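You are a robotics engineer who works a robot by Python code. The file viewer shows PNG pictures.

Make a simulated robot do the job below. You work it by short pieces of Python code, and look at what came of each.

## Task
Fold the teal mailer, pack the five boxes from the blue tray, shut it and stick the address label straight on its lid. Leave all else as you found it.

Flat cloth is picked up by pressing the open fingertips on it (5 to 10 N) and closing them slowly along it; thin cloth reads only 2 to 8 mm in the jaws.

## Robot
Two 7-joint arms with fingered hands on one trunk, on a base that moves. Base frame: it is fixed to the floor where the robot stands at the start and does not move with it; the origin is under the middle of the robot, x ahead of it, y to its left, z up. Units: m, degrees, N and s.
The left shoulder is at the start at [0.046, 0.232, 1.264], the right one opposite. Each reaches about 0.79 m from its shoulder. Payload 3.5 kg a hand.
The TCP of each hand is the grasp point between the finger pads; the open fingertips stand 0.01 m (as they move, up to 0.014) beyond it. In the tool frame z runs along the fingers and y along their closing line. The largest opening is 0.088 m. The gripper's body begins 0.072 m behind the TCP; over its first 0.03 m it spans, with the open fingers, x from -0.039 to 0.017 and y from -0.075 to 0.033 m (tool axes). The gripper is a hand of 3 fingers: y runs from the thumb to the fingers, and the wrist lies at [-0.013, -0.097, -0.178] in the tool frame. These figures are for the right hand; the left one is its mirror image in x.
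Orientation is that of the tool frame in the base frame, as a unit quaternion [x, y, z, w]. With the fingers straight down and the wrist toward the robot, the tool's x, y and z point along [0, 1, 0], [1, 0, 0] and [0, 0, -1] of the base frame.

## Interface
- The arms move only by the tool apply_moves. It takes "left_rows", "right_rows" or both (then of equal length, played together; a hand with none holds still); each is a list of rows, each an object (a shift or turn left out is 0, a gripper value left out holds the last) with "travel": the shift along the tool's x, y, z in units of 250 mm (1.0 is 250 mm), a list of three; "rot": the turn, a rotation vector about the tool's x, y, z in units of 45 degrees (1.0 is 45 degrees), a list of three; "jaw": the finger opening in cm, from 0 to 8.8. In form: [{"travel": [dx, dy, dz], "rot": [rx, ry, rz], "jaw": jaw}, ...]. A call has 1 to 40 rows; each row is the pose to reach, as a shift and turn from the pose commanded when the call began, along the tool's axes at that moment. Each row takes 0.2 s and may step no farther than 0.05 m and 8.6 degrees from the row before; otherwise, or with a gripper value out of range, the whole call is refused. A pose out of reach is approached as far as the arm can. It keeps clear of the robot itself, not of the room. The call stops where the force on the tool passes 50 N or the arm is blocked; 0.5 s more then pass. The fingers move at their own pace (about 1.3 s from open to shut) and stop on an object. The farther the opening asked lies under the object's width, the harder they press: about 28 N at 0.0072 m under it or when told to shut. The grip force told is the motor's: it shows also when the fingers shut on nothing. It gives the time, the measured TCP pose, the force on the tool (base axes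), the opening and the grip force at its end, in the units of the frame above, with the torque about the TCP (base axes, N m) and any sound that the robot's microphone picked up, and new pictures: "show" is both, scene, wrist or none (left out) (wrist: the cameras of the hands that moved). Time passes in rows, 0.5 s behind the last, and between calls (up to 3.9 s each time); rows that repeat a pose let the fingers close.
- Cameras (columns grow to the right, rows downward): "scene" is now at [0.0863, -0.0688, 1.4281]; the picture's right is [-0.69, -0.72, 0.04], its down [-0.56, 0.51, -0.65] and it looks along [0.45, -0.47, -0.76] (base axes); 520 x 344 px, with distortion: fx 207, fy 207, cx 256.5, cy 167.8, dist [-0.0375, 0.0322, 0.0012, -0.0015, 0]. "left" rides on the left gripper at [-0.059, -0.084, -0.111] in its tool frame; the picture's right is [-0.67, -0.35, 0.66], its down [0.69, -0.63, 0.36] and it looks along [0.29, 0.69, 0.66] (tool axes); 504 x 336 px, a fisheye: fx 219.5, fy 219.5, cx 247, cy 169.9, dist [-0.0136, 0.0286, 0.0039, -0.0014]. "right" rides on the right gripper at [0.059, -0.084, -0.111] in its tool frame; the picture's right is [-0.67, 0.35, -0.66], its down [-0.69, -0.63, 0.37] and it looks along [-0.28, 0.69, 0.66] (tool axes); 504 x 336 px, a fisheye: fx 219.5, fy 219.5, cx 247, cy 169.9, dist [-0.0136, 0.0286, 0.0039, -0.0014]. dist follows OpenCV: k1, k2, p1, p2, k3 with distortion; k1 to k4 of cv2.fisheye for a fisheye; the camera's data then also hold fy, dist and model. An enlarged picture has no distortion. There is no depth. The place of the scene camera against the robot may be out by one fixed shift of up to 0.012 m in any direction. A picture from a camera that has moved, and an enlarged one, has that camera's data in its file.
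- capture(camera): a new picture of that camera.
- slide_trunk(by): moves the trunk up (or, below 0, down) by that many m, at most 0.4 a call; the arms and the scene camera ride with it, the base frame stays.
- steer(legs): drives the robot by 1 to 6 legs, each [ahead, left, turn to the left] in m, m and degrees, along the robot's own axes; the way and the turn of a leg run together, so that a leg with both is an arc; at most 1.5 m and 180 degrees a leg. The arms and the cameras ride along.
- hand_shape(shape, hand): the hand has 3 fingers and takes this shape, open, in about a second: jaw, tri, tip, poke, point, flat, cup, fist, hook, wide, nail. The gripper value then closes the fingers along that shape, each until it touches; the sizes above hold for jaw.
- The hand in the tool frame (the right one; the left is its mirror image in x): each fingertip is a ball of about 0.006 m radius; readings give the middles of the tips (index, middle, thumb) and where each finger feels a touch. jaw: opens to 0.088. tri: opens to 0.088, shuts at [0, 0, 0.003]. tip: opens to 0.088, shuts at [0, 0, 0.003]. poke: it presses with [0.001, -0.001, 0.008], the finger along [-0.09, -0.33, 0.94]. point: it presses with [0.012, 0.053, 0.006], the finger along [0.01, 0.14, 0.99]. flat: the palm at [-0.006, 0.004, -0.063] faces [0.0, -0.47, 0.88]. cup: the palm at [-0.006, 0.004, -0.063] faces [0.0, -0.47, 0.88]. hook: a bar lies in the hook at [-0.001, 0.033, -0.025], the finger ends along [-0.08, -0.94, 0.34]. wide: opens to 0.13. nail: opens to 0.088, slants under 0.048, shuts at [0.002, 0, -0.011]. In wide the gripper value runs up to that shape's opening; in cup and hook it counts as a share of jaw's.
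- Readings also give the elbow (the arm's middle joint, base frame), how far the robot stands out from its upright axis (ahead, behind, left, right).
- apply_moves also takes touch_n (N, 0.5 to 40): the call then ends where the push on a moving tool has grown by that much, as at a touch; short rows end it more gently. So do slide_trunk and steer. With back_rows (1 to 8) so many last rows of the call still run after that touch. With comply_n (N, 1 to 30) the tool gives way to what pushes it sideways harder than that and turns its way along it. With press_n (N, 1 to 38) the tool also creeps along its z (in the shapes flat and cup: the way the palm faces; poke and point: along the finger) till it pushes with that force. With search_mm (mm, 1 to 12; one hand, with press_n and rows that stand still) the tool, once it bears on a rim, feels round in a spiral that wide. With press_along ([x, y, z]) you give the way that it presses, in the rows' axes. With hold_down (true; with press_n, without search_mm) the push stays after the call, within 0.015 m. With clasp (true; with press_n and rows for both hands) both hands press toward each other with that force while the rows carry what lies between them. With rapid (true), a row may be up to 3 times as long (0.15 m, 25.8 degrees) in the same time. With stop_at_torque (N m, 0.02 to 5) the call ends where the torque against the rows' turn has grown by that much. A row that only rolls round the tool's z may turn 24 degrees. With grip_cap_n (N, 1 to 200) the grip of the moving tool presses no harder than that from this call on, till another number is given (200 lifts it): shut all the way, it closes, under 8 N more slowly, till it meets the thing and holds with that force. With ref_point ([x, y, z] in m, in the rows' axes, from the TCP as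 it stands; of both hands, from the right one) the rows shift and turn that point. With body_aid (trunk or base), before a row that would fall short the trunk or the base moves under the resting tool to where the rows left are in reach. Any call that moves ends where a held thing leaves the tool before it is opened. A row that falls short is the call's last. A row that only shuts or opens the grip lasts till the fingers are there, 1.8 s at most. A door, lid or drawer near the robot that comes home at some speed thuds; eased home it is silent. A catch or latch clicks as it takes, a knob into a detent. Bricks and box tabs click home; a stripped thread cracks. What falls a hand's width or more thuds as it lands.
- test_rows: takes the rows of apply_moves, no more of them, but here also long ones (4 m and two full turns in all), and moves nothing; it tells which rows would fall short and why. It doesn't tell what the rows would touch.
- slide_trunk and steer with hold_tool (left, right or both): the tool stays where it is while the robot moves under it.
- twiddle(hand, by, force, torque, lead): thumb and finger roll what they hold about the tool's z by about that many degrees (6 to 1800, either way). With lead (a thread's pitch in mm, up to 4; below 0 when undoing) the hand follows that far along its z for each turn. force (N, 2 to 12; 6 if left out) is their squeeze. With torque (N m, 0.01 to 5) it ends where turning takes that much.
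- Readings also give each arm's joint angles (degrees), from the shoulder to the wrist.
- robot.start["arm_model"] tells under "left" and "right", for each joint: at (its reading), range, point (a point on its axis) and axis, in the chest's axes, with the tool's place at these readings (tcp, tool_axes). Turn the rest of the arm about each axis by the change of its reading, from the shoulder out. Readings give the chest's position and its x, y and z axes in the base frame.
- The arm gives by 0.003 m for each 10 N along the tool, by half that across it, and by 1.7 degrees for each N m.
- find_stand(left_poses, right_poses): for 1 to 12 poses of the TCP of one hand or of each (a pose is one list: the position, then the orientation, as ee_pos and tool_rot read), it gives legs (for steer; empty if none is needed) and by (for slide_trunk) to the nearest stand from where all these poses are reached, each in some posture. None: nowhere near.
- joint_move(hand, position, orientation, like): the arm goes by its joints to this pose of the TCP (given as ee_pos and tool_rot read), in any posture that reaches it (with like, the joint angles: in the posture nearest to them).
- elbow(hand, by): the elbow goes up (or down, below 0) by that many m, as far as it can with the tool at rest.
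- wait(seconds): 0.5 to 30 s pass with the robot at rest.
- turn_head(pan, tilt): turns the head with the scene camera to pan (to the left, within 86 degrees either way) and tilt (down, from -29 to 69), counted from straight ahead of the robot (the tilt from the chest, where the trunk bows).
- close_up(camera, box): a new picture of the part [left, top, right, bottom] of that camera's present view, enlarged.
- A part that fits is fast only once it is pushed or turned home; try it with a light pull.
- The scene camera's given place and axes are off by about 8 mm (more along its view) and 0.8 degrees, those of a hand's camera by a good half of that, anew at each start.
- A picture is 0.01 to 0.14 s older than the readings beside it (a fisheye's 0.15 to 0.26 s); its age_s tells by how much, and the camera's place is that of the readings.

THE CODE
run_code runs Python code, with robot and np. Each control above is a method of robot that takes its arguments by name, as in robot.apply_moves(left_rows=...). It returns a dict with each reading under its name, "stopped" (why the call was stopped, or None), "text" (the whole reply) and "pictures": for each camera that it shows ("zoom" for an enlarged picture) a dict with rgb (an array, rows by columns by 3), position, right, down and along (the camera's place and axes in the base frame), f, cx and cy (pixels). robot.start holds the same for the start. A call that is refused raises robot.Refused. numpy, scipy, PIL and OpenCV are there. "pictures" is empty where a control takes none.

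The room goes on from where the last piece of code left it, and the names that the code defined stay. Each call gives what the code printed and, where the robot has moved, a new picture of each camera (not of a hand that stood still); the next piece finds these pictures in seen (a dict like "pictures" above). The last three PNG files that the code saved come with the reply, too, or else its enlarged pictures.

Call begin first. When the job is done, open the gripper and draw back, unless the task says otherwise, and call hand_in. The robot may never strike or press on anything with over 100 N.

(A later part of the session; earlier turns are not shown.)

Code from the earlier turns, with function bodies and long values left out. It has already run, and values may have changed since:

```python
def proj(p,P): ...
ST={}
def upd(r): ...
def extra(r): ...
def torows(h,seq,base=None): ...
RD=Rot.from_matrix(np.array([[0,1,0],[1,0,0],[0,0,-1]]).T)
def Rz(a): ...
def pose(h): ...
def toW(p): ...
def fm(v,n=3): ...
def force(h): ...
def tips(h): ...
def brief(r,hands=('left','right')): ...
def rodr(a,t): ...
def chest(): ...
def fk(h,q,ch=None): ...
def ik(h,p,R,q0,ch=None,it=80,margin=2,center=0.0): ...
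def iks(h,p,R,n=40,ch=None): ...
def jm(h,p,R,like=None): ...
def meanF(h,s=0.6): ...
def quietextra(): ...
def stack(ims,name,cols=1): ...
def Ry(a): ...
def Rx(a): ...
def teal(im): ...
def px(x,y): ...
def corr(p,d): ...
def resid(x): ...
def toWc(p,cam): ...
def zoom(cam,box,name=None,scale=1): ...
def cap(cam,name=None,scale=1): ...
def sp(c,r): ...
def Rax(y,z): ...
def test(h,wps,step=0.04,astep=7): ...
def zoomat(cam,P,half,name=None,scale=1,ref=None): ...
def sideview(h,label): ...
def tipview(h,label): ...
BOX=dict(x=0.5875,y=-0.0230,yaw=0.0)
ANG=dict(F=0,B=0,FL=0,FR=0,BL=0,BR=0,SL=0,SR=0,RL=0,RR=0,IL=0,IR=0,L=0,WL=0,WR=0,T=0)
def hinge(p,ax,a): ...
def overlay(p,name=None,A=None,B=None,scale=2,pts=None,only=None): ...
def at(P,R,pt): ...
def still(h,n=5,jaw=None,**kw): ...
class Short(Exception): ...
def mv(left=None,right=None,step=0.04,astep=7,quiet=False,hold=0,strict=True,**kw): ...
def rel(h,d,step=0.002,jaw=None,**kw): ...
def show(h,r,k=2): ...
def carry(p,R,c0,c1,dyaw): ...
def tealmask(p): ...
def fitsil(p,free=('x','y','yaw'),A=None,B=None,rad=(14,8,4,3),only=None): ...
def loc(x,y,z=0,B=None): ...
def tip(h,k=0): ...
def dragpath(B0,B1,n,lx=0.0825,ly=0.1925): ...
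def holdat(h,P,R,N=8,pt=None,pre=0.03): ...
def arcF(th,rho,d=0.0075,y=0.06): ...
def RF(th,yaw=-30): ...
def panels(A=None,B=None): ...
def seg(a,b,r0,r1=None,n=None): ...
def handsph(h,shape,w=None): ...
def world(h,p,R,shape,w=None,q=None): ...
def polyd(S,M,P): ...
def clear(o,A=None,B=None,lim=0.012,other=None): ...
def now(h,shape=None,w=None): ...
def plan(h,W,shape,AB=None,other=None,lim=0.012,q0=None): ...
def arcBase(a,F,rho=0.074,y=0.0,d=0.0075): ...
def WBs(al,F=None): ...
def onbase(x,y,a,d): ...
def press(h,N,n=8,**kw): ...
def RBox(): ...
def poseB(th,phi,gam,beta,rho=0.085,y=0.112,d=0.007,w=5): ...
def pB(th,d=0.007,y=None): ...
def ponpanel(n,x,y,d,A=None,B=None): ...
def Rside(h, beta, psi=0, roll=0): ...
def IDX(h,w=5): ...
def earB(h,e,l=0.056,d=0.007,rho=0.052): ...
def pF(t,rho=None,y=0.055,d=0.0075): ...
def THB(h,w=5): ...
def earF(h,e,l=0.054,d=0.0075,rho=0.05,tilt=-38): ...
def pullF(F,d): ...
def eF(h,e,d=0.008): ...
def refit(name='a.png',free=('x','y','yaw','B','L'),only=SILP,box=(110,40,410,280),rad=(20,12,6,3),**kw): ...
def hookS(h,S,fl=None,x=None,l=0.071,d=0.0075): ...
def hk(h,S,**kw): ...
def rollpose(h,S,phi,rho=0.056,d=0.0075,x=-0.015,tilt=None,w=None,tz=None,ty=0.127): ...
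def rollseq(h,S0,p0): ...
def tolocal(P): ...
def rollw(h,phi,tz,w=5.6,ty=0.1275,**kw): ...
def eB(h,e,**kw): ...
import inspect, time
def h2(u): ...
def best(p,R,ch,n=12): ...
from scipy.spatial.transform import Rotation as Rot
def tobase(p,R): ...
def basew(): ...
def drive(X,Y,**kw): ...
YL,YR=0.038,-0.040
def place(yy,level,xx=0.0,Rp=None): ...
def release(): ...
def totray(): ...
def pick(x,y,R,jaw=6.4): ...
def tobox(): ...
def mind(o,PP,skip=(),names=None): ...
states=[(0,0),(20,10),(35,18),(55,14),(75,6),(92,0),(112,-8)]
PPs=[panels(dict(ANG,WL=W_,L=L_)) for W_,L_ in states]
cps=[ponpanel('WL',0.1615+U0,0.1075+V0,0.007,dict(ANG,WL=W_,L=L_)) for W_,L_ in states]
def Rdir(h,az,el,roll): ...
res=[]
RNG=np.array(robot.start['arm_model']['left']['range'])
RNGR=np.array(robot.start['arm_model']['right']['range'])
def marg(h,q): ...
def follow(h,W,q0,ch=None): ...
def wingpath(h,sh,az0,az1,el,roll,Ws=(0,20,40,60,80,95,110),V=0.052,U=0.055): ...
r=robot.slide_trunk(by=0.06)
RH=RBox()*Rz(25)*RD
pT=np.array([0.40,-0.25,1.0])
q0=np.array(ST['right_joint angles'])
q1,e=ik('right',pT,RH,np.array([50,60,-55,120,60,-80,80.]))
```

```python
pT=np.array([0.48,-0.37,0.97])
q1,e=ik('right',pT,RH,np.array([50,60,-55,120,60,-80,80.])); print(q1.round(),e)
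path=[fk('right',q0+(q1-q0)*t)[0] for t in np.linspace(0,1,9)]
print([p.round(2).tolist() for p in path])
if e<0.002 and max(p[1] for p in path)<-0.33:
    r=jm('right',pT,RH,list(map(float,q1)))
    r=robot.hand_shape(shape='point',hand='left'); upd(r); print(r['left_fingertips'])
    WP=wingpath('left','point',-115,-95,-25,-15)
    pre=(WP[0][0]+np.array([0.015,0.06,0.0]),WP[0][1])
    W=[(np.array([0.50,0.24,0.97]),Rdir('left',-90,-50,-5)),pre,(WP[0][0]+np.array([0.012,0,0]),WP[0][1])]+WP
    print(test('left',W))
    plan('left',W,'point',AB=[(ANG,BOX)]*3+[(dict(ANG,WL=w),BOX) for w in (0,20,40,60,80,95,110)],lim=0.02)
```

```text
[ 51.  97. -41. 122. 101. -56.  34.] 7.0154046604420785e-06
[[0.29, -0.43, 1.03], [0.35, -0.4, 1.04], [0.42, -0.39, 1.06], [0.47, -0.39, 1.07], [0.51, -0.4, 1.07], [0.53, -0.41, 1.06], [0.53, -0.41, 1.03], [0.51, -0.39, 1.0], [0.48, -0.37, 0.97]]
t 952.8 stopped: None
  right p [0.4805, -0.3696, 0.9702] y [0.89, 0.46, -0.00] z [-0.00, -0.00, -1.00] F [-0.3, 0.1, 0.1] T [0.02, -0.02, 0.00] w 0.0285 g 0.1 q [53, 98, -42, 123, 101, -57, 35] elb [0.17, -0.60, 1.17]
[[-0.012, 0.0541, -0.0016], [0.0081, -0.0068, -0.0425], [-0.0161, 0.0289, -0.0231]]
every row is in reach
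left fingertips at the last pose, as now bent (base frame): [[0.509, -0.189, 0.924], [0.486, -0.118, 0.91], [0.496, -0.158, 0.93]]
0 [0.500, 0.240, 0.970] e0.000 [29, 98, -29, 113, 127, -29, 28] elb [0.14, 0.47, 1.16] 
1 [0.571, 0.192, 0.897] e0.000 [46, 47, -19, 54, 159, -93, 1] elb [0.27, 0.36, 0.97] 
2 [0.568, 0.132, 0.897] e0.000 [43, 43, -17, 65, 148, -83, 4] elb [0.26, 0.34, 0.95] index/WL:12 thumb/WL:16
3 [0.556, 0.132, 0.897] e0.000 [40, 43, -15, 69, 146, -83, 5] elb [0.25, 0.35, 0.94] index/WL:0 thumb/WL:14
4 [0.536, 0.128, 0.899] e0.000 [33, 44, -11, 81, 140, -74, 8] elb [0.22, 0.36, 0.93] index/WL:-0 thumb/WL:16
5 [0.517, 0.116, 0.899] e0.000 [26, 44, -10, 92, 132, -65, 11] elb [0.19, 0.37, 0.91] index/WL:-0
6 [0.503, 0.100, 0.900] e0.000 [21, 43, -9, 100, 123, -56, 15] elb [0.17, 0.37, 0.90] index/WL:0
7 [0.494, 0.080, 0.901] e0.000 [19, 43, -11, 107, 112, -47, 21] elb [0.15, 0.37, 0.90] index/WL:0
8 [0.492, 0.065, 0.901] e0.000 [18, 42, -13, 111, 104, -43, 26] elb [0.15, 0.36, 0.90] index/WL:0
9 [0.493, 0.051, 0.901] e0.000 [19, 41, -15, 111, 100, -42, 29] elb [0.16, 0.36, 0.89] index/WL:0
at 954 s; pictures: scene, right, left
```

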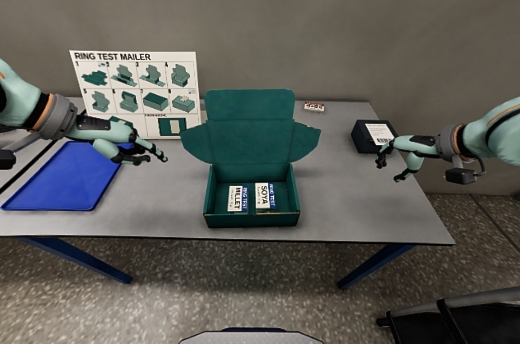

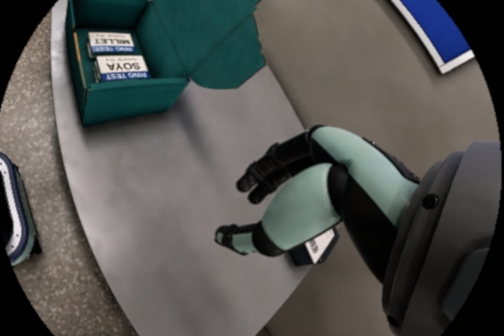

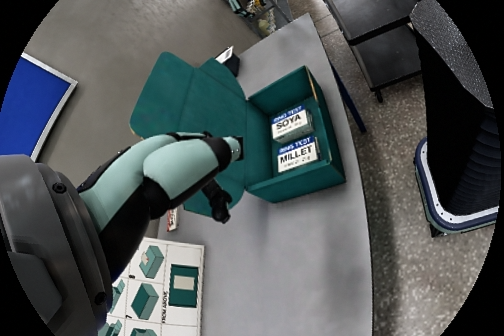

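```python
ft=np.array(ST['left_fingertips'])
for (p,R),w in zip(WP,(0,20,40,60,80,95,110)):
    S=np.c_[p+R.apply(ft),np.full(3,0.007)]
    M,P=panels(dict(ANG,WL=w))['WL']
    print(w,[round(polyd(S[i:i+1],M,P)*1000,1) for i in range(3)])
Wr=[(np.array([0.47,-0.25,0.96]),RH,4.0),(loc(-0.005,YR,0.15),RH,4.0),(loc(0,YR,0.056),RH,4.0)]
t=test('right',Wr); print(t)
if 'every row' in t:
    mv(right=Wr,step=0.025,hold=2)
    r=mv(right=[(loc(0,YR,0.038),RH,4.0)],step=0.0015,touch_n=3,strict=False)
    r=press('right',14)
    mv(left=W[:3],step=0.025)
    pp=cap('scene'); overlay(pp,'b.png')
```

```text
0 [np.float64(0.5), np.float64(49.5), np.float64(2.9)]
20 [np.float64(0.6), np.float64(50.5), np.float64(3.7)]
40 [np.float64(0.7), np.float64(53.4), np.float64(8.1)]
60 [np.float64(0.6), np.float64(57.9), np.float64(14.0)]
80 [np.float64(0.4), np.float64(63.2), np.float64(20.1)]
95 [np.float64(0.1), np.float64(67.3), np.float64(24.8)]
110 [np.float64(-0.2), np.float64(71.0), np.float64(29.3)]
every row is in reach
right fingertips at the last pose, as now bent (base frame): [[0.446, -0.296, 0.833], [0.447, -0.31, 0.832], [0.404, -0.304, 0.833]]
t 958.1 stopped: None
  right p [0.5125, -0.0975, 0.8340] y [0.88, 0.47, -0.00] z [-0.00, 0.00, -1.00] F [-0.1, -0.0, -0.1] T [0.01, 0.00, 0.03] w 0.0374 g 0.0 q [67, 42, -65, 109, 62, -81, 79] elb [0.34, -0.43, 1.02]
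   >> left_mean force: [0.13, -0.28, -0.23]
   >> right_mean force: [0.53, -0.07, -0.57]
t 960.5 stopped: stopped in row 9 (right hand): the force on the tool changed by as much as was asked; the commanded pose now lies on the row's line, as far along as the tool got
  right p [0.5142, -0.1005, 0.8271] y [0.88, 0.47, 0.00] z [-0.00, 0.00, -1.00] F [0.2, -0.0, 1.7] T [0.01, -0.03, -0.01] w 0.0383 g 0.0 q [66, 41, -65, 108, 61, -80, 78] elb [0.34, -0.43, 1.01]
   >> right_touch: [-, [-0.0081, 0.0247, 0.0103], [0.0032, -0.0303, 0.0095]]
   >> stopped in row 9 (right hand): the force on the tool changed by as much as was asked; the commanded pose now lies on the row's line, as far along as the tool got
t 962.2 stopped: None
  right p [0.5147, -0.0991, 0.8263] y [0.88, 0.47, -0.00] z [-0.00, -0.00, -1.00] F [0.3, -1.4, 14.1] T [0.01, 0.12, 0.04] w 0.0408 g 0.1 q [66, 41, -65, 108, 61, -80, 78] elb [0.34, -0.43, 1.01]
   >> left_mean force: [-0.08, 0.11, -0.12]
   >> right_mean force: [-0.1, -0.44, 12.16]
   >> right_still pressing with: 14
   >> right_touch: [[0.0082, 0.0269, 0.0101], -, [0.0032, -0.0297, 0.0096]]
t 967.2 stopped: None
  left p [0.5699, 0.1318, 0.8975] y [0.85, -0.47, 0.23] z [-0.34, -0.84, -0.43] F [-0.7, 0.3, -0.4] T [-0.02, 0.01, -0.01] w 0.0807 g 0.1 q [43, 41, -13, 65, 145, -86, 6] elb [0.26, 0.33, 0.94]
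   >> right_still pressing with: 14
   >> right_touch: [[0.0077, 0.0267, 0.01], [-0.0067, 0.0246, 0.0096], [0.0034, -0.0298, 0.0082]]
at 967 s; pictures: scene, right, left, b.png
```

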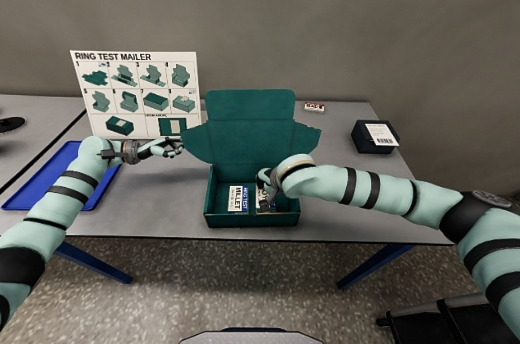

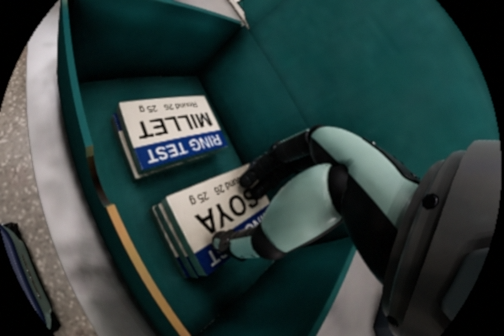

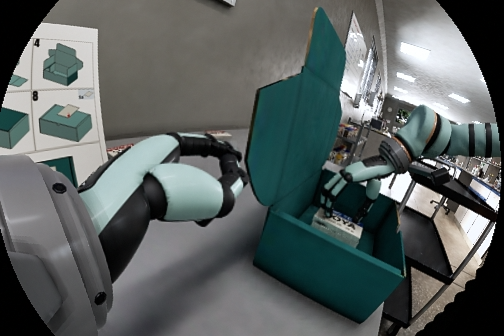

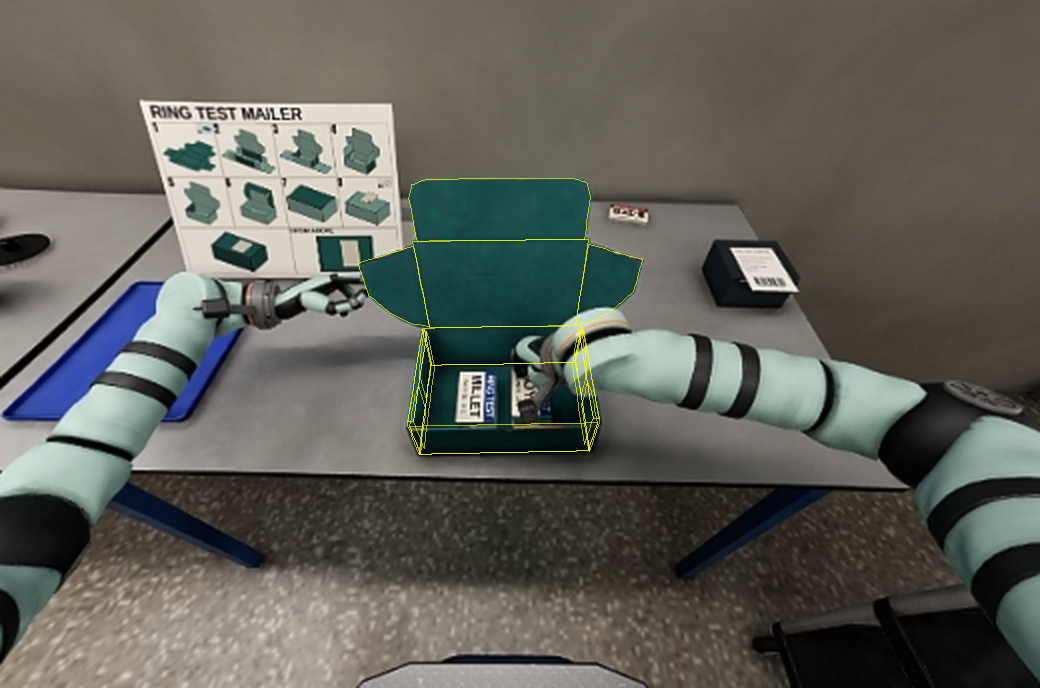

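```python
print(ST['left_fingertips'])
Ws=(0,10,20,30,45,60,75,90,100,108)
WP=wingpath('left','point',-120,-95,-25,-15,Ws=Ws,V=0.057,U=0.060)
r=mv(left=[(WP[0][0]+np.array([0.008,0,0]),WP[0][1])]+WP[:5],step=0.005,astep=2,hold=4)
print(tolocal(tip('left')))
pp=cap('scene'); overlay(pp,'b.png',A=dict(ANG,WL=45))
pl_=cap('left','a.png',2)
```

```text
[[-0.0108, 0.0533, 0.0003], [0.0082, -0.0065, -0.0482], [-0.0147, 0.0265, -0.0218]]
t 972.1 stopped: None
  left p [0.5111, 0.1175, 0.9053] y [0.91, -0.35, 0.23] z [-0.23, -0.88, -0.42] F [0.8, 1.9, -1.6] T [-0.04, 0.08, 0.12] w 0.0807 g 0.0 q [25, 41, -5, 92, 131, -71, 15] elb [0.18, 0.36, 0.90]
   >> left_mean force: [2.24, 0.97, -0.54]
   >> left_touch: [[-0.0143, 0.0496, 0.0027], -, -]
   >> right_mean force: [0.11, 0.85, 14.69]
   >> right_still pressing with: 14
   >> right_touch: [[0.0077, 0.0277, 0.0106], [-0.0072, 0.0244, 0.01], [0.0031, -0.0296, 0.0097]]
[-0.5185  0.1356 -0.7805]
at 972 s; pictures: scene, left, b.png, a.png
```

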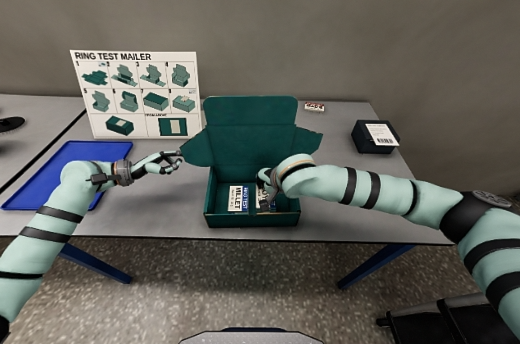

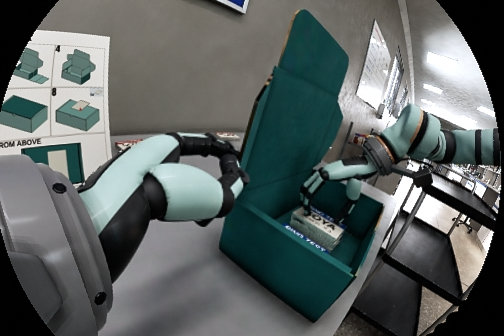

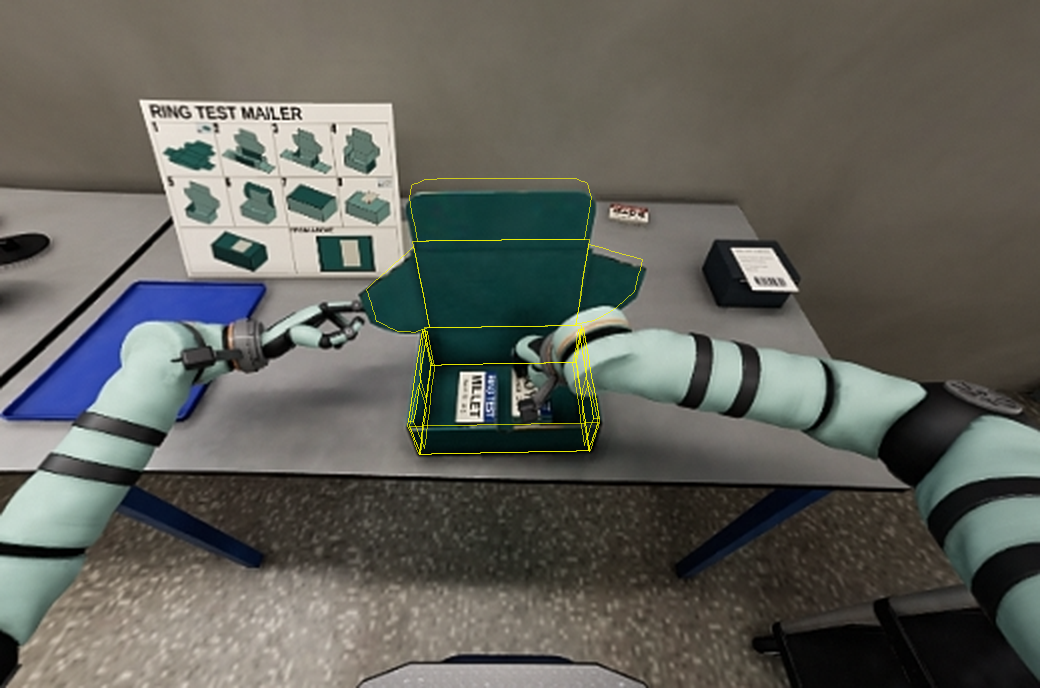

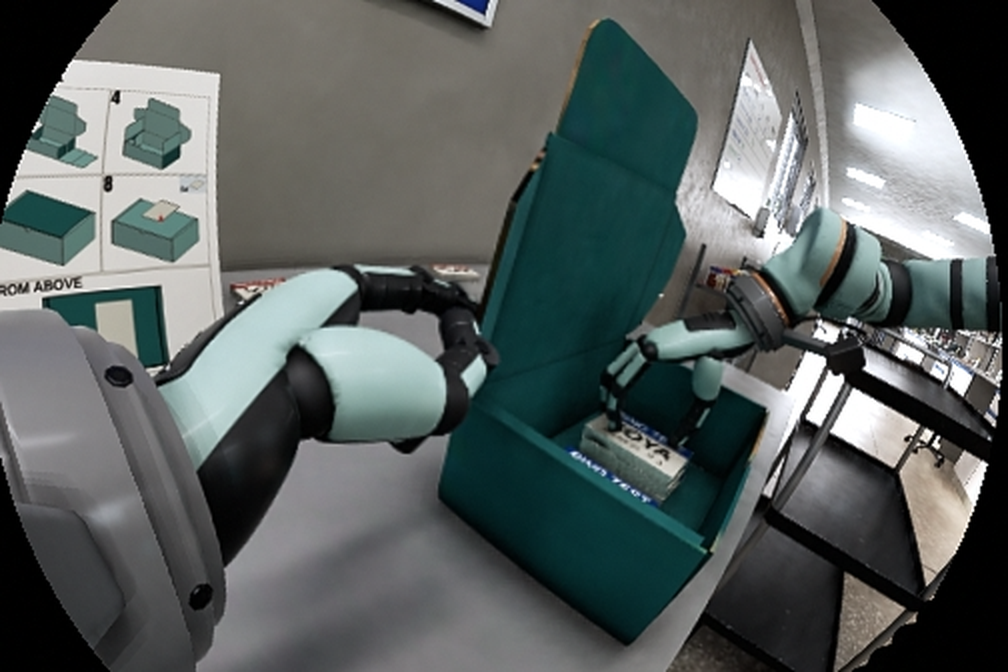

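```python
r=mv(left=WP[5:],step=0.005,astep=2,hold=4)
print(tolocal(tips('left')[0]))
zz=zoom('scene',[175,80,335,240]); overlay(zz,'b.png',A=dict(ANG,WL=108),only=('L','T','WL','WR','SL','IL','F'))
pl_=cap('left'); overlay(pl_,'a.png',A=dict(ANG,WL=108),only=('L','T','WL','WR','SL','IL','F'))
```

```text
t 976.8 stopped: None
  left p [0.4865, 0.0530, 0.9070] y [0.96, -0.15, 0.24] z [-0.04, -0.90, -0.42] F [-0.7, 1.9, 0.9] T [-0.04, -0.04, 0.07] w 0.0001 g 0.0 q [17, 38, -10, 113, 99, -48, 31] elb [0.15, 0.34, 0.88]
   >> left_mean force: [0.58, 1.78, 0.06]
   >> left_touch: [[-0.0159, 0.0577, 0.0038], -, -]
   >> right_mean force: [0.02, 0.25, 13.87]
   >> right_still pressing with: 14
   >> right_touch: [[0.0081, 0.0275, 0.0096], [-0.0075, 0.0249, 0.0106], [0.0028, -0.0299, 0.0103]]
[0.0253 0.0992 0.1498]
at 977 s; pictures: scene, left, b.png, a.png
```

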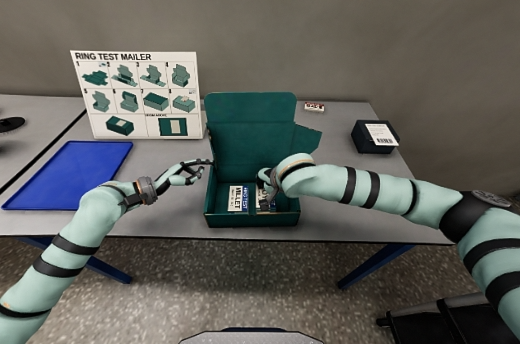

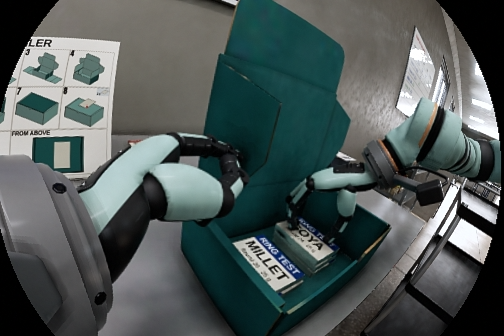

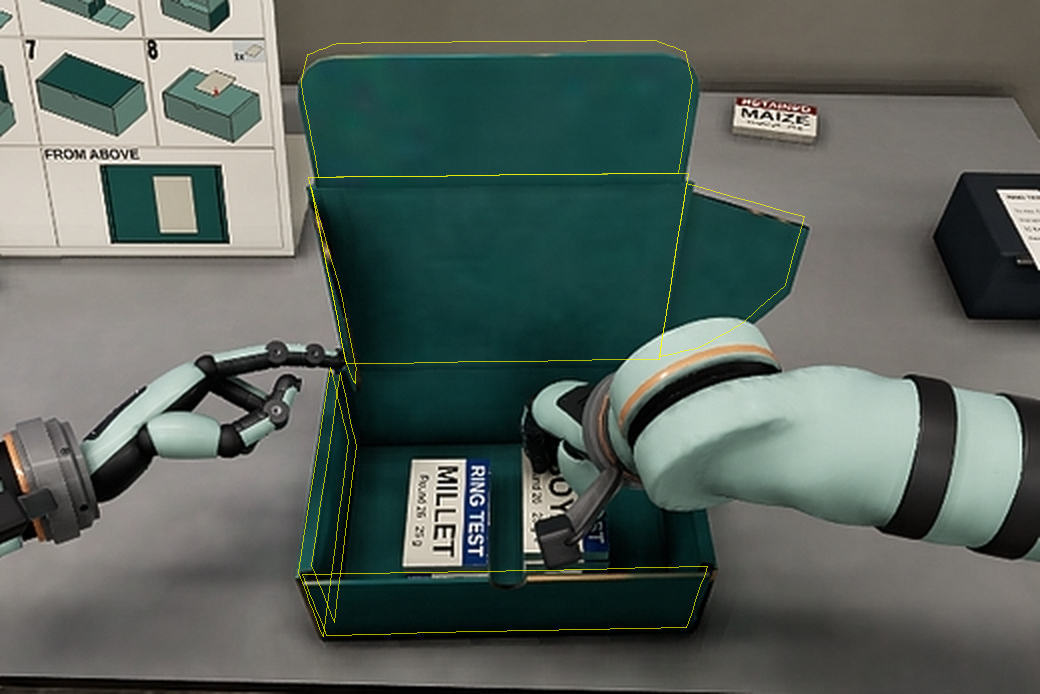

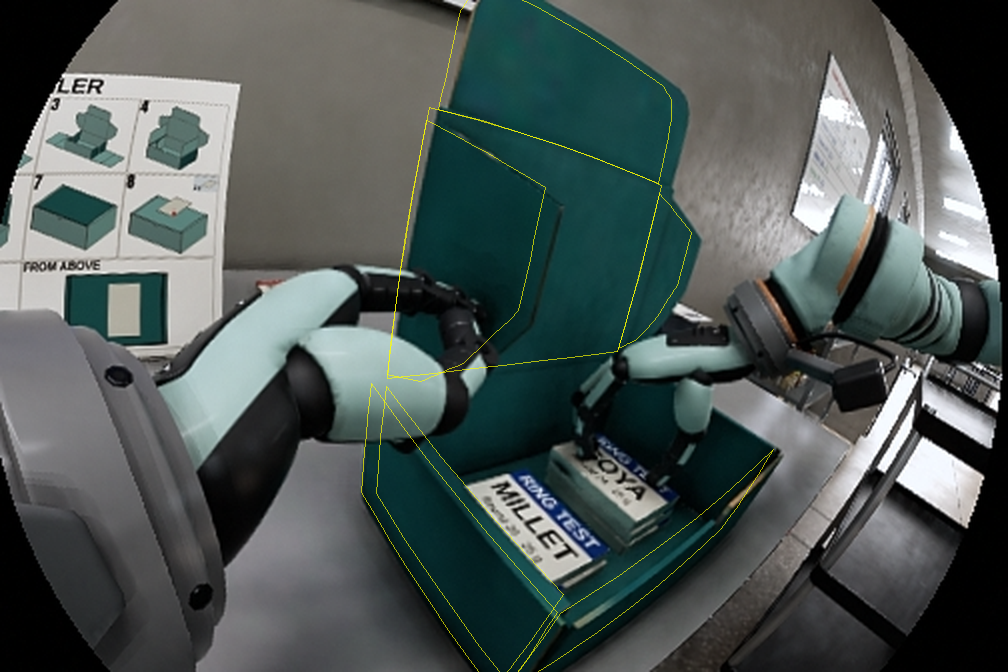

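```python
p,R=pose('left')
r=mv(left=[(p+np.array([0.005,0.055,0]),R)],step=0.006,hold=2)
def fitang(names,pic,A0=None,free=None):
    pass
zz=zoom('scene',[175,80,335,240])
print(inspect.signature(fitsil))
for w in (60,70,80):
    print(w,(proj(zz,ponpanel('WL',0.1615+0.1175,0.181,0,dict(ANG,WL=w,L=1)))*2).round())
overlay(zz,'b.png',A=dict(ANG,WL=70,L=1),only=('L','T','WL','WR','SL','IL','F'))
pl_=cap('left'); overlay(pl_,'a.png',A=dict(ANG,WL=70,L=1),only=('L','T','WL','WR','SL','IL','F'))
```

```text
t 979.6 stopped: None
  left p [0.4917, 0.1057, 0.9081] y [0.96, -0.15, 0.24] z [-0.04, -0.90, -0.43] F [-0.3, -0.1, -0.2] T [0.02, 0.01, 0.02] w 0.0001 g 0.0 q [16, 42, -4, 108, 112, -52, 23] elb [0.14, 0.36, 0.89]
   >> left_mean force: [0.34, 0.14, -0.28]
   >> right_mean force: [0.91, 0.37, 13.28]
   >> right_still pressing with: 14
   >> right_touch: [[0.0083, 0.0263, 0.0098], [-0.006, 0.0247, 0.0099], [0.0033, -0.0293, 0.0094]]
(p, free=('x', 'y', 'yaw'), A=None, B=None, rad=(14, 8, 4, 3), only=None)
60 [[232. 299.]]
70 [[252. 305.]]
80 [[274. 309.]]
at 980 s; pictures: scene, left, b.png, a.png
```

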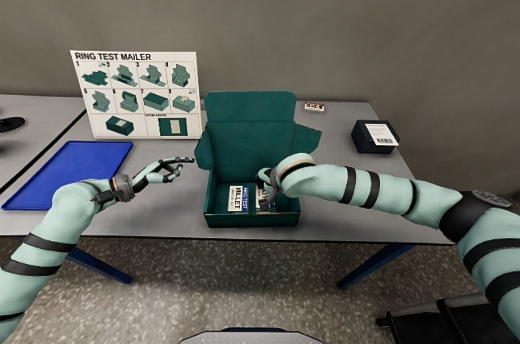

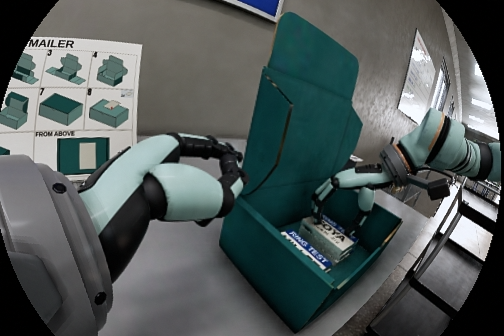

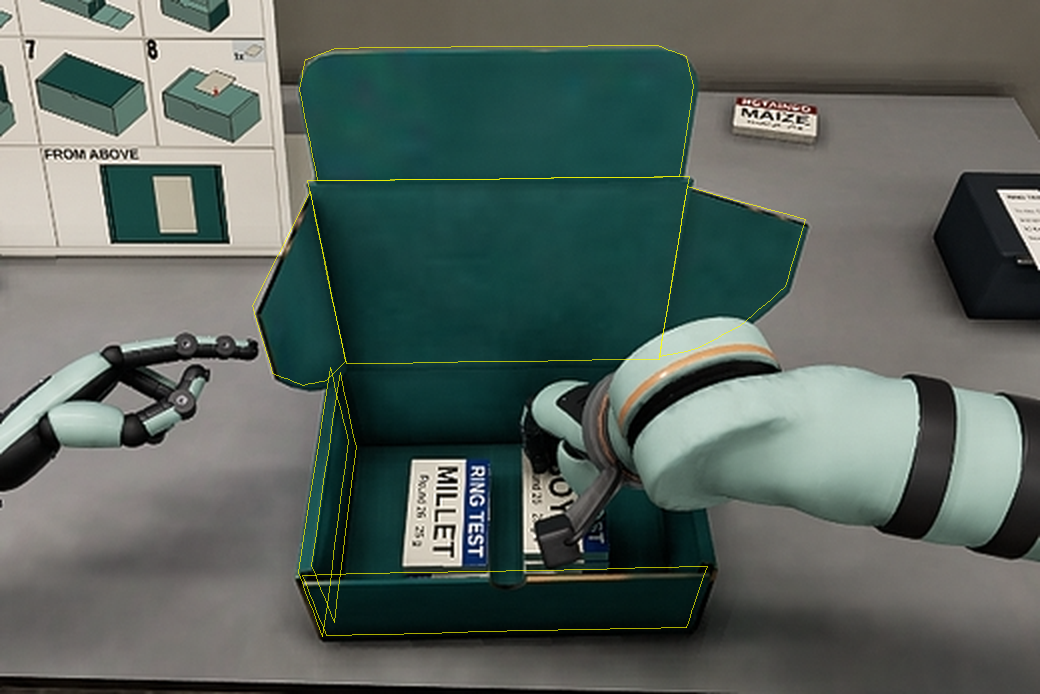

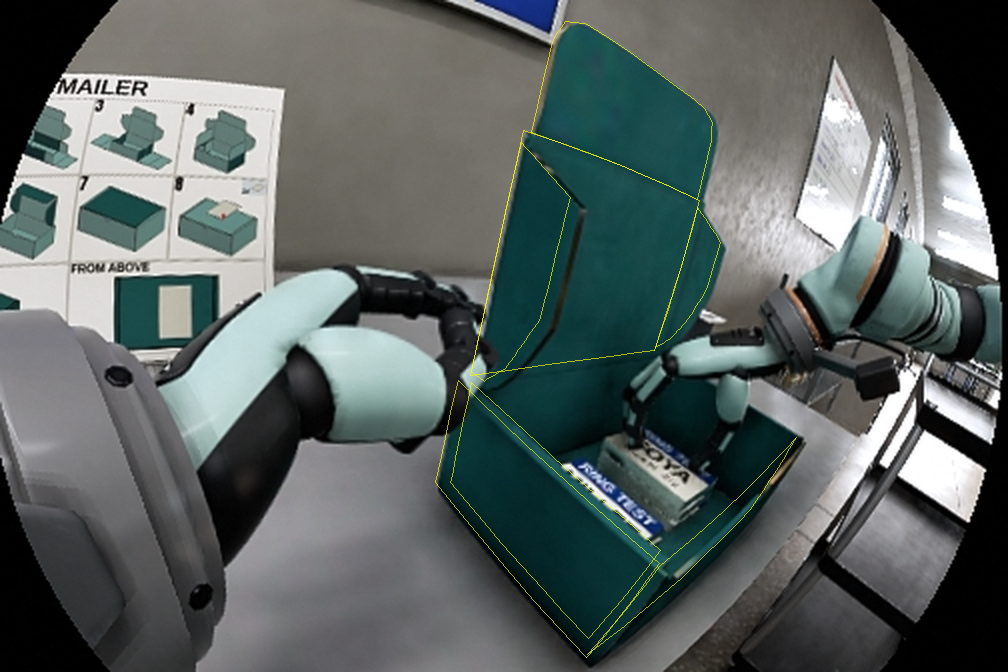

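```python
ANG['WL']=72; ANG['L']=1
r=rel('right',[0,0,0.012],step=0.004)
Wr=[(loc(-0.005,YR,0.15),RH),(np.array([0.47,-0.25,0.96]),RH),(np.array([0.48,-0.34,0.96]),RH)]
mv(right=Wr,step=0.03)
p,R=pose('left')
mv(left=[(p+np.array([-0.01,0.07,0.03]),R)],step=0.03)
r=robot.hand_shape(shape='jaw',hand='left'); upd(r)
r=robot.hand_shape(shape='point',hand='right'); upd(r); print(r['right_fingertips'])
LH=RBox()*Rz(-25)*RD
Wl=[(np.array([0.44,0.16,0.97]),Rdir('left',-70,-60,-10),4.0),(np.array([0.45,0.08,0.96]),LH,4.0),(loc(-0.02,YL,0.15),LH,4.0),(loc(0,YL,0.046),LH,4.0)]
print(test('left',Wl)); plan('left',Wl,'jaw',lim=0.03)
WP=wingpath('right','point',-120,-95,-25,-15,Ws=Ws,V=0.057,U=0.060)
pre=(WP[0][0]+np.array([0.015,-0.06,0.0]),WP[0][1])
Wr=[(np.array([0.53,-0.36,0.96]),Rdir('right',-90,-50,-5)),pre,(WP[0][0]+np.array([0.010,0,0]),WP[0][1])]
print(test('right',Wr+WP))
plan('right',Wr+WP,'point',AB=[(ANG,BOX)]*3+[(dict(ANG,WR=w),BOX) for w in Ws],lim=0.02)
```

```text
t 980.6 stopped: None
  right p [0.5150, -0.0990, 0.8317] y [0.88, 0.47, 0.00] z [0.00, -0.00, -1.00] F [0.4, -0.2, -0.2] T [0.01, -0.00, 0.00] w 0.0403 g 0.0 q [67, 41, -65, 109, 61, -81, 78] elb [0.34, -0.43, 1.01]
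t 983.9 stopped: None
  right p [0.4823, -0.3402, 0.9598] y [0.89, 0.46, -0.00] z [-0.00, -0.00, -1.00] F [0.8, -0.2, -0.4] T [-0.02, -0.01, 0.03] w 0.0401 g 0.1 q [55, 92, -42, 125, 96, -62, 44] elb [0.19, -0.59, 1.15]
t 984.9 stopped: None
  left p [0.4831, 0.1769, 0.9348] y [0.96, -0.15, 0.24] z [-0.04, -0.90, -0.43] F [0.7, -0.2, 0.1] T [0.01, 0.00, 0.00] w 0.0001 g 0.0 q [12, 48, 5, 106, 127, -60, 20] elb [0.12, 0.39, 0.92]
[[0.0114, 0.0551, -0.0009], [-0.0083, -0.0062, -0.0461], [0.0151, 0.0283, -0.0225]]
every row is in reach
left fingertips at the last pose, as now bent (base frame): [[0.486, -0.27, 0.825], [0.496, -0.261, 0.824], [0.42, -0.193, 0.826]]
0 [0.440, 0.160, 0.970] e0.012 [21, 77, -8, 142, 71, -77, 110] elb [0.15, 0.46, 1.05] 
1 [0.450, 0.080, 0.960] e0.000 [62, 65, -42, 135, 88, -98, 85] elb [0.28, 0.40, 1.07] middle/WL:18
2 [0.491, -0.022, 0.930] e0.000 [72, 44, -55, 119, 78, -102, 92] elb [0.35, 0.30, 1.05] 
3 [0.511, -0.021, 0.826] e0.000 [61, 39, -59, 110, 59, -88, 81] elb [0.33, 0.30, 0.99] middle/B:27 middle/L:29
every row is in reach
right fingertips at the last pose, as now bent (base frame): [[0.426, -0.365, 0.928], [0.36, -0.406, 0.916], [0.394, -0.379, 0.933]]
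0 [0.530, -0.360, 0.960] e0.000 [38, 89, -34, 105, 128, -38, 25] elb [0.17, -0.60, 1.12] 
1 [0.590, -0.315, 0.903] e0.000 [63, 38, -14, 24, 160, -121, 4] elb [0.34, -0.43, 1.01] 
2 [0.585, -0.255, 0.903] e0.000 [54, 34, -10, 45, 149, -107, 8] elb [0.32, -0.43, 0.97] index/WR:10 thumb/WR:19
3 [0.575, -0.255, 0.903] e0.000 [51, 34, -8, 50, 147, -106, 10] elb [0.31, -0.43, 0.96] index/WR:-0 thumb/WR:16
4 [0.564, -0.254, 0.903] e0.000 [46, 35, -6, 60, 144, -101, 12] elb [0.29, -0.44, 0.94] index/WR:0 thumb/WR:17
5 [0.552, -0.251, 0.903] e0.000 [41, 35, -4, 68, 140, -96, 14] elb [0.27, -0.45, 0.92] index/WR:-0 thumb/WR:18
6 [0.541, -0.246, 0.904] e0.000 [36, 34, -2, 76, 136, -91, 15] elb [0.25, -0.45, 0.91] index/WR:0 thumb/WR:20
7 [0.526, -0.236, 0.904] e0.000 [31, 33, -1, 85, 130, -84, 18] elb [0.22, -0.46, 0.89] index/WR:-0
8 [0.513, -0.223, 0.904] e0.000 [26, 32, -0, 94, 123, -77, 21] elb [0.20, -0.45, 0.88] index/WR:0
9 [0.503, -0.207, 0.905] e0.000 [22, 30, -1, 101, 115, -71, 24] elb [0.18, -0.45, 0.87] index/WR:-0
10 [0.498, -0.190, 0.905] e0.000 [20, 28, -2, 106, 106, -65, 28] elb [0.16, -0.44, 0.86] index/WR:0
11 [0.497, -0.180, 0.905] e0.000 [20, 27, -3, 107, 104, -64, 29] elb [0.17, -0.44, 0.86] index/WR:-0
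12 [0.497, -0.172, 0.905] e0.000 [20, 27, -4, 107, 102, -63, 30] elb [0.17, -0.43, 0.86] index/WR:0
at 988 s; pictures: scene, right, left
```

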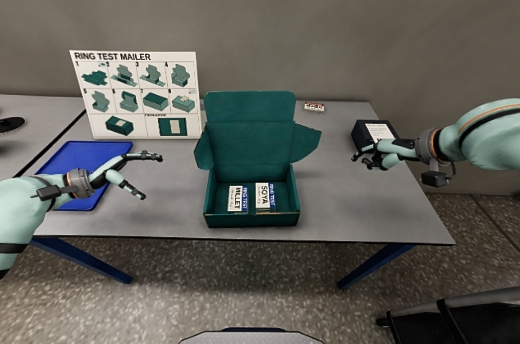

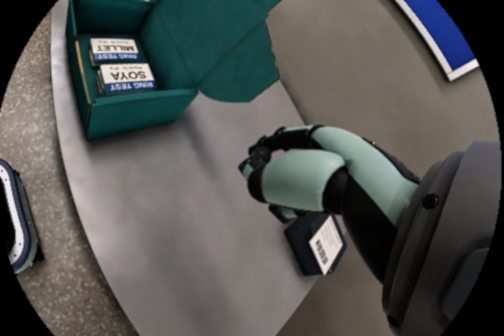

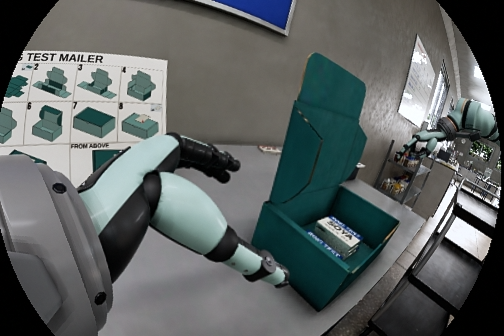

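```python
def sweep(h,W,shape,A=None,w=None,start=None,skip=(),names=None):
    p0,R0=pose(h) if start is None else start[:2]
    PP=panels(A); out=[]
    for wp in W:
        p1,R1=wp[:2]; ww=wp[2] if len(wp)>2 else w
        n=int(max(1,np.linalg.norm(p1-p0)/0.01,np.degrees((R1*R0.inv()).magnitude())/5)); m=(9,None)
        for t in np.linspace(0,1,n+1)[1:]:
            o=world(h,p0+(p1-p0)*t,Rot.from_rotvec((R1*R0.inv()).as_rotvec()*t)*R0,shape,ww)
            d=mind(o,PP,skip=skip,names=names)
            if d[0]<m[0]: m=d
        out.append((round(float(m[0])*1000),m[1])); p0,R0=p1,R1
    return out
Wl=[(np.array([0.45,0.18,0.935]),Rdir('left',-75,-55,-10),4.0),(np.array([0.435,0.10,0.93]),Rz(-40)*RD,4.0),(np.array([0.44,0.02,0.92]),LH,4.0),(loc(-0.02,YL,0.135),LH,4.0),(loc(0,YL,0.046),LH,4.0)]
tl=test('left',Wl); sl=sweep('left',Wl,'jaw'); print(tl,sl)
pre=(WP[0][0]+np.array([0.002,-0.06,0.0]),Rdir('right',-112,-25,-15))
Wr=[(np.array([0.53,-0.36,0.95]),Rdir('right',-90,-50,-5)),pre,(WP[0][0]+np.array([0.010,0,0]),WP[0][1])]
tr=test('right',Wr); sr=sweep('right',Wr,'point',w=0); print(tr,sr)
if 'every row' in tl and 'every row' in tr and min(s[0] for s in sl)>10 and min(s[0] for s in sr)>5:
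    mv(left=Wl,step=0.025,hold=2)
    r=mv(left=[(loc(0,YL,0.028),LH,4.0)],step=0.0015,touch_n=3,strict=False)
    r=press('left',14)
    mv(right=Wr,step=0.025)
    pp=cap('scene'); overlay(pp,'b.png')
```

```text
every row is in reach
left fingertips at the last pose, as now bent (base frame): [[0.486, -0.27, 0.825], [0.496, -0.261, 0.824], [0.42, -0.193, 0.826]] [(93, 'index/WL'), (37, 'middle/WL'), (35, 'middle/WL'), (45, 'thumb/F'), (27, 'middle/B')]
every row is in reach
right fingertips at the last pose, as now bent (base frame): [[0.469, -0.456, 0.925], [0.427, -0.521, 0.914], [0.446, -0.482, 0.931]] [(94, 'index/WR'), (43, 'index/WR'), (9, 'index/WR')]
t 998.7 stopped: None
  left p [0.5089, -0.0228, 0.8276] y [0.93, -0.38, 0.00] z [0.00, 0.00, -1.00] F [-0.2, 0.0, -0.5] T [-0.00, -0.01, 0.03] w 0.0404 g 0.0 q [56, 37, -54, 111, 59, -92, 79] elb [0.31, 0.29, 0.97]
   >> left_mean force: [0.18, 0.05, 0.23]
   >> right_mean force: [0.01, -0.13, -0.29]
t 1001.6 stopped: stopped in row 12 (left hand): the force on the tool changed by as much as was asked; the commanded pose now lies on the row's line, as far along as the tool got
  left p [0.5115, -0.0198, 0.8140] y [0.93, -0.38, 0.00] z [-0.00, -0.00, -1.00] F [-0.6, -0.5, 1.7] T [-0.00, -0.01, -0.01] w 0.0404 g 0.0 q [55, 37, -54, 110, 57, -90, 77] elb [0.31, 0.29, 0.96]
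   >> left_touch: [[-0.0074, 0.0271, 0.0099], [0.0073, 0.0247, 0.0096], [-0.0026, -0.0306, 0.0102]]
   >> stopped in row 12 (left hand): the force on the tool changed by as much as was asked; the commanded pose now lies on the row's line, as far along as the tool got
t 1003.7 stopped: None
  left p [0.5114, -0.0200, 0.8142] y [0.93, -0.38, -0.00] z [-0.01, -0.00, -1.00] F [-1.6, 1.3, 14.4] T [0.07, 0.28, -0.03] w 0.0389 g 0.0 q [55, 37, -54, 109, 57, -89, 77] elb [0.31, 0.29, 0.96]
   >> left_mean force: [-0.16, 0.65, 12.73]
   >> left_still pressing with: 14
   >> left_touch: [-, [0.0079, 0.0251, 0.0099], [-0.0026, -0.0294, 0.0094]]
   >> right_mean force: [0.08, -0.19, -0.15]
t 1007.4 stopped: None
  right p [0.5859, -0.2541, 0.9047] y [0.75, 0.62, 0.23] z [-0.49, 0.76, -0.43] F [0.5, 0.3, -0.2] T [-0.01, -0.00, 0.05] w 0.0807 g 0.1 q [55, 36, -14, 47, 151, -104, 7] elb [0.32, -0.43, 0.97]
   >> left_still pressing with: 14
   >> left_touch: [-, [0.008, 0.0255, 0.0102], [-0.0032, -0.0295, 0.0099]]
at 1007 s; pictures: scene, right, left, b.png
```

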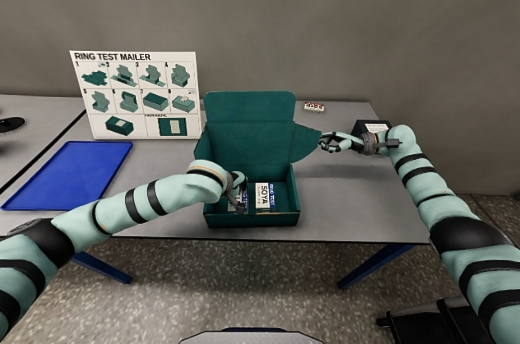

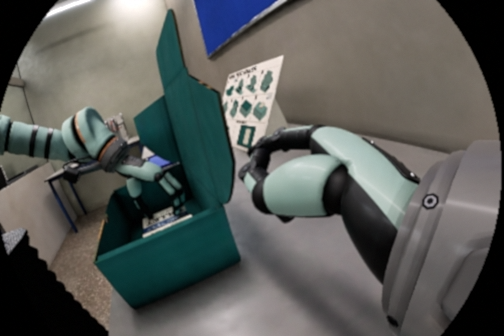

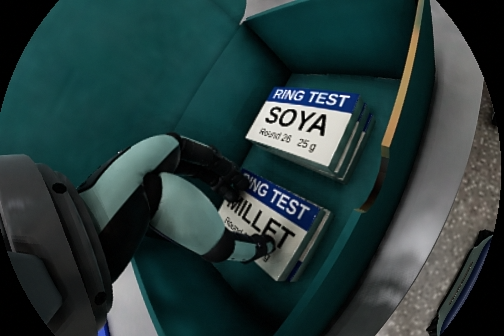

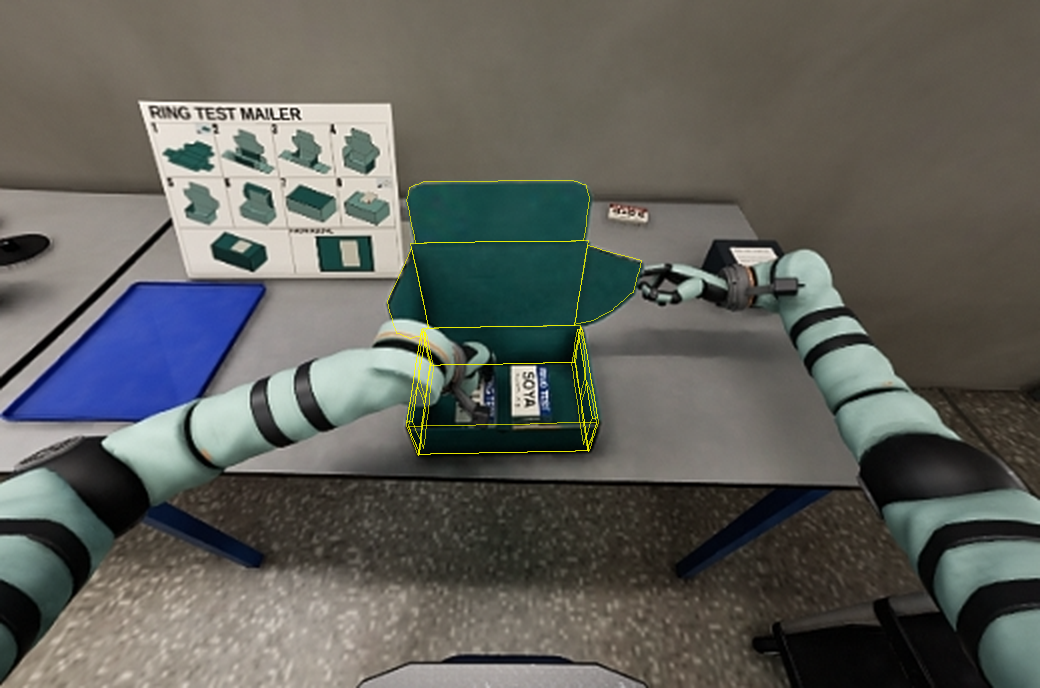

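```python
r=mv(right=WP[:5],step=0.005,astep=2,hold=3)
r=mv(right=WP[5:],step=0.005,astep=2,hold=4)
print(tolocal(tips('right')[0]))
zz=zoom('scene',[175,80,335,240]); overlay(zz,'a.png',A=dict(ANG,WR=105,L=3),only=('L','T','WL','WR','SR','IR','F'))
p,R=pose('right')
r=mv(right=[(p+np.array([0.005,-0.06,0]),R)],step=0.006,hold=2)
zz=zoom('scene',[175,80,335,240]); overlay(zz,'b.png',A=dict(ANG,WR=72,L=1),only=('L','T','WL','WR','SR','IR','F'))
```

```text
t 1011.7 stopped: None
  right p [0.5252, -0.2382, 0.9033] y [0.87, 0.43, 0.23] z [-0.31, 0.85, -0.42] F [1.5, -3.0, -0.2] T [0.06, 0.09, -0.11] w 0.0002 g 0.1 q [30, 35, -2, 86, 130, -82, 18] elb [0.22, -0.46, 0.90]
   >> left_mean force: [-0.18, 1.25, 13.34]
   >> left_still pressing with: 14
   >> left_touch: [-, [0.0089, 0.0253, 0.01], [-0.0042, -0.0298, 0.01]]
   >> right_mean force: [0.85, -3.0, -0.54]
   >> right_touch: [[0.0124, 0.0503, 0.0029], -, -]
t 1016.4 stopped: None
  right p [0.4978, -0.1693, 0.9041] y [0.94, 0.24, 0.24] z [-0.12, 0.90, -0.42] F [-1.0, -0.4, 1.0] T [0.04, -0.08, -0.05] w 0.0805 g 0.0 q [21, 28, -6, 108, 102, -61, 30] elb [0.17, -0.44, 0.86]
   >> left_mean force: [0.74, -0.71, 13.6]
   >> left_still pressing with: 14
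   >> left_touch: [[-0.0082, 0.0268, 0.0099], [0.0076, 0.0251, 0.0094], [-0.004, -0.03, 0.0089]]
   >> right_mean force: [-1.54, -1.5, 0.45]
   >> right_touch: [[0.0151, 0.056, 0.0046], -, -]
[ 0.0245 -0.0952  0.1459]
t 1019.7 stopped: None
  right p [0.5026, -0.2311, 0.9025] y [0.94, 0.24, 0.24] z [-0.12, 0.90, -0.42] F [-0.7, -0.1, -0.8] T [-0.02, 0.01, 0.00] w 0.0805 g 0.0 q [19, 33, 0, 103, 114, -66, 24] elb [0.16, -0.46, 0.87]
   >> left_mean force: [1.25, -0.72, 14.07]
   >> left_still pressing with: 14
   >> left_touch: [[-0.0078, 0.0282, 0.0092], [0.0096, 0.0254, 0.0094], [-0.0029, -0.03, 0.0096]]
   >> right_mean force: [0.06, -0.01, 0.33]
at 1020 s; pictures: scene, right, a.png, b.png
```

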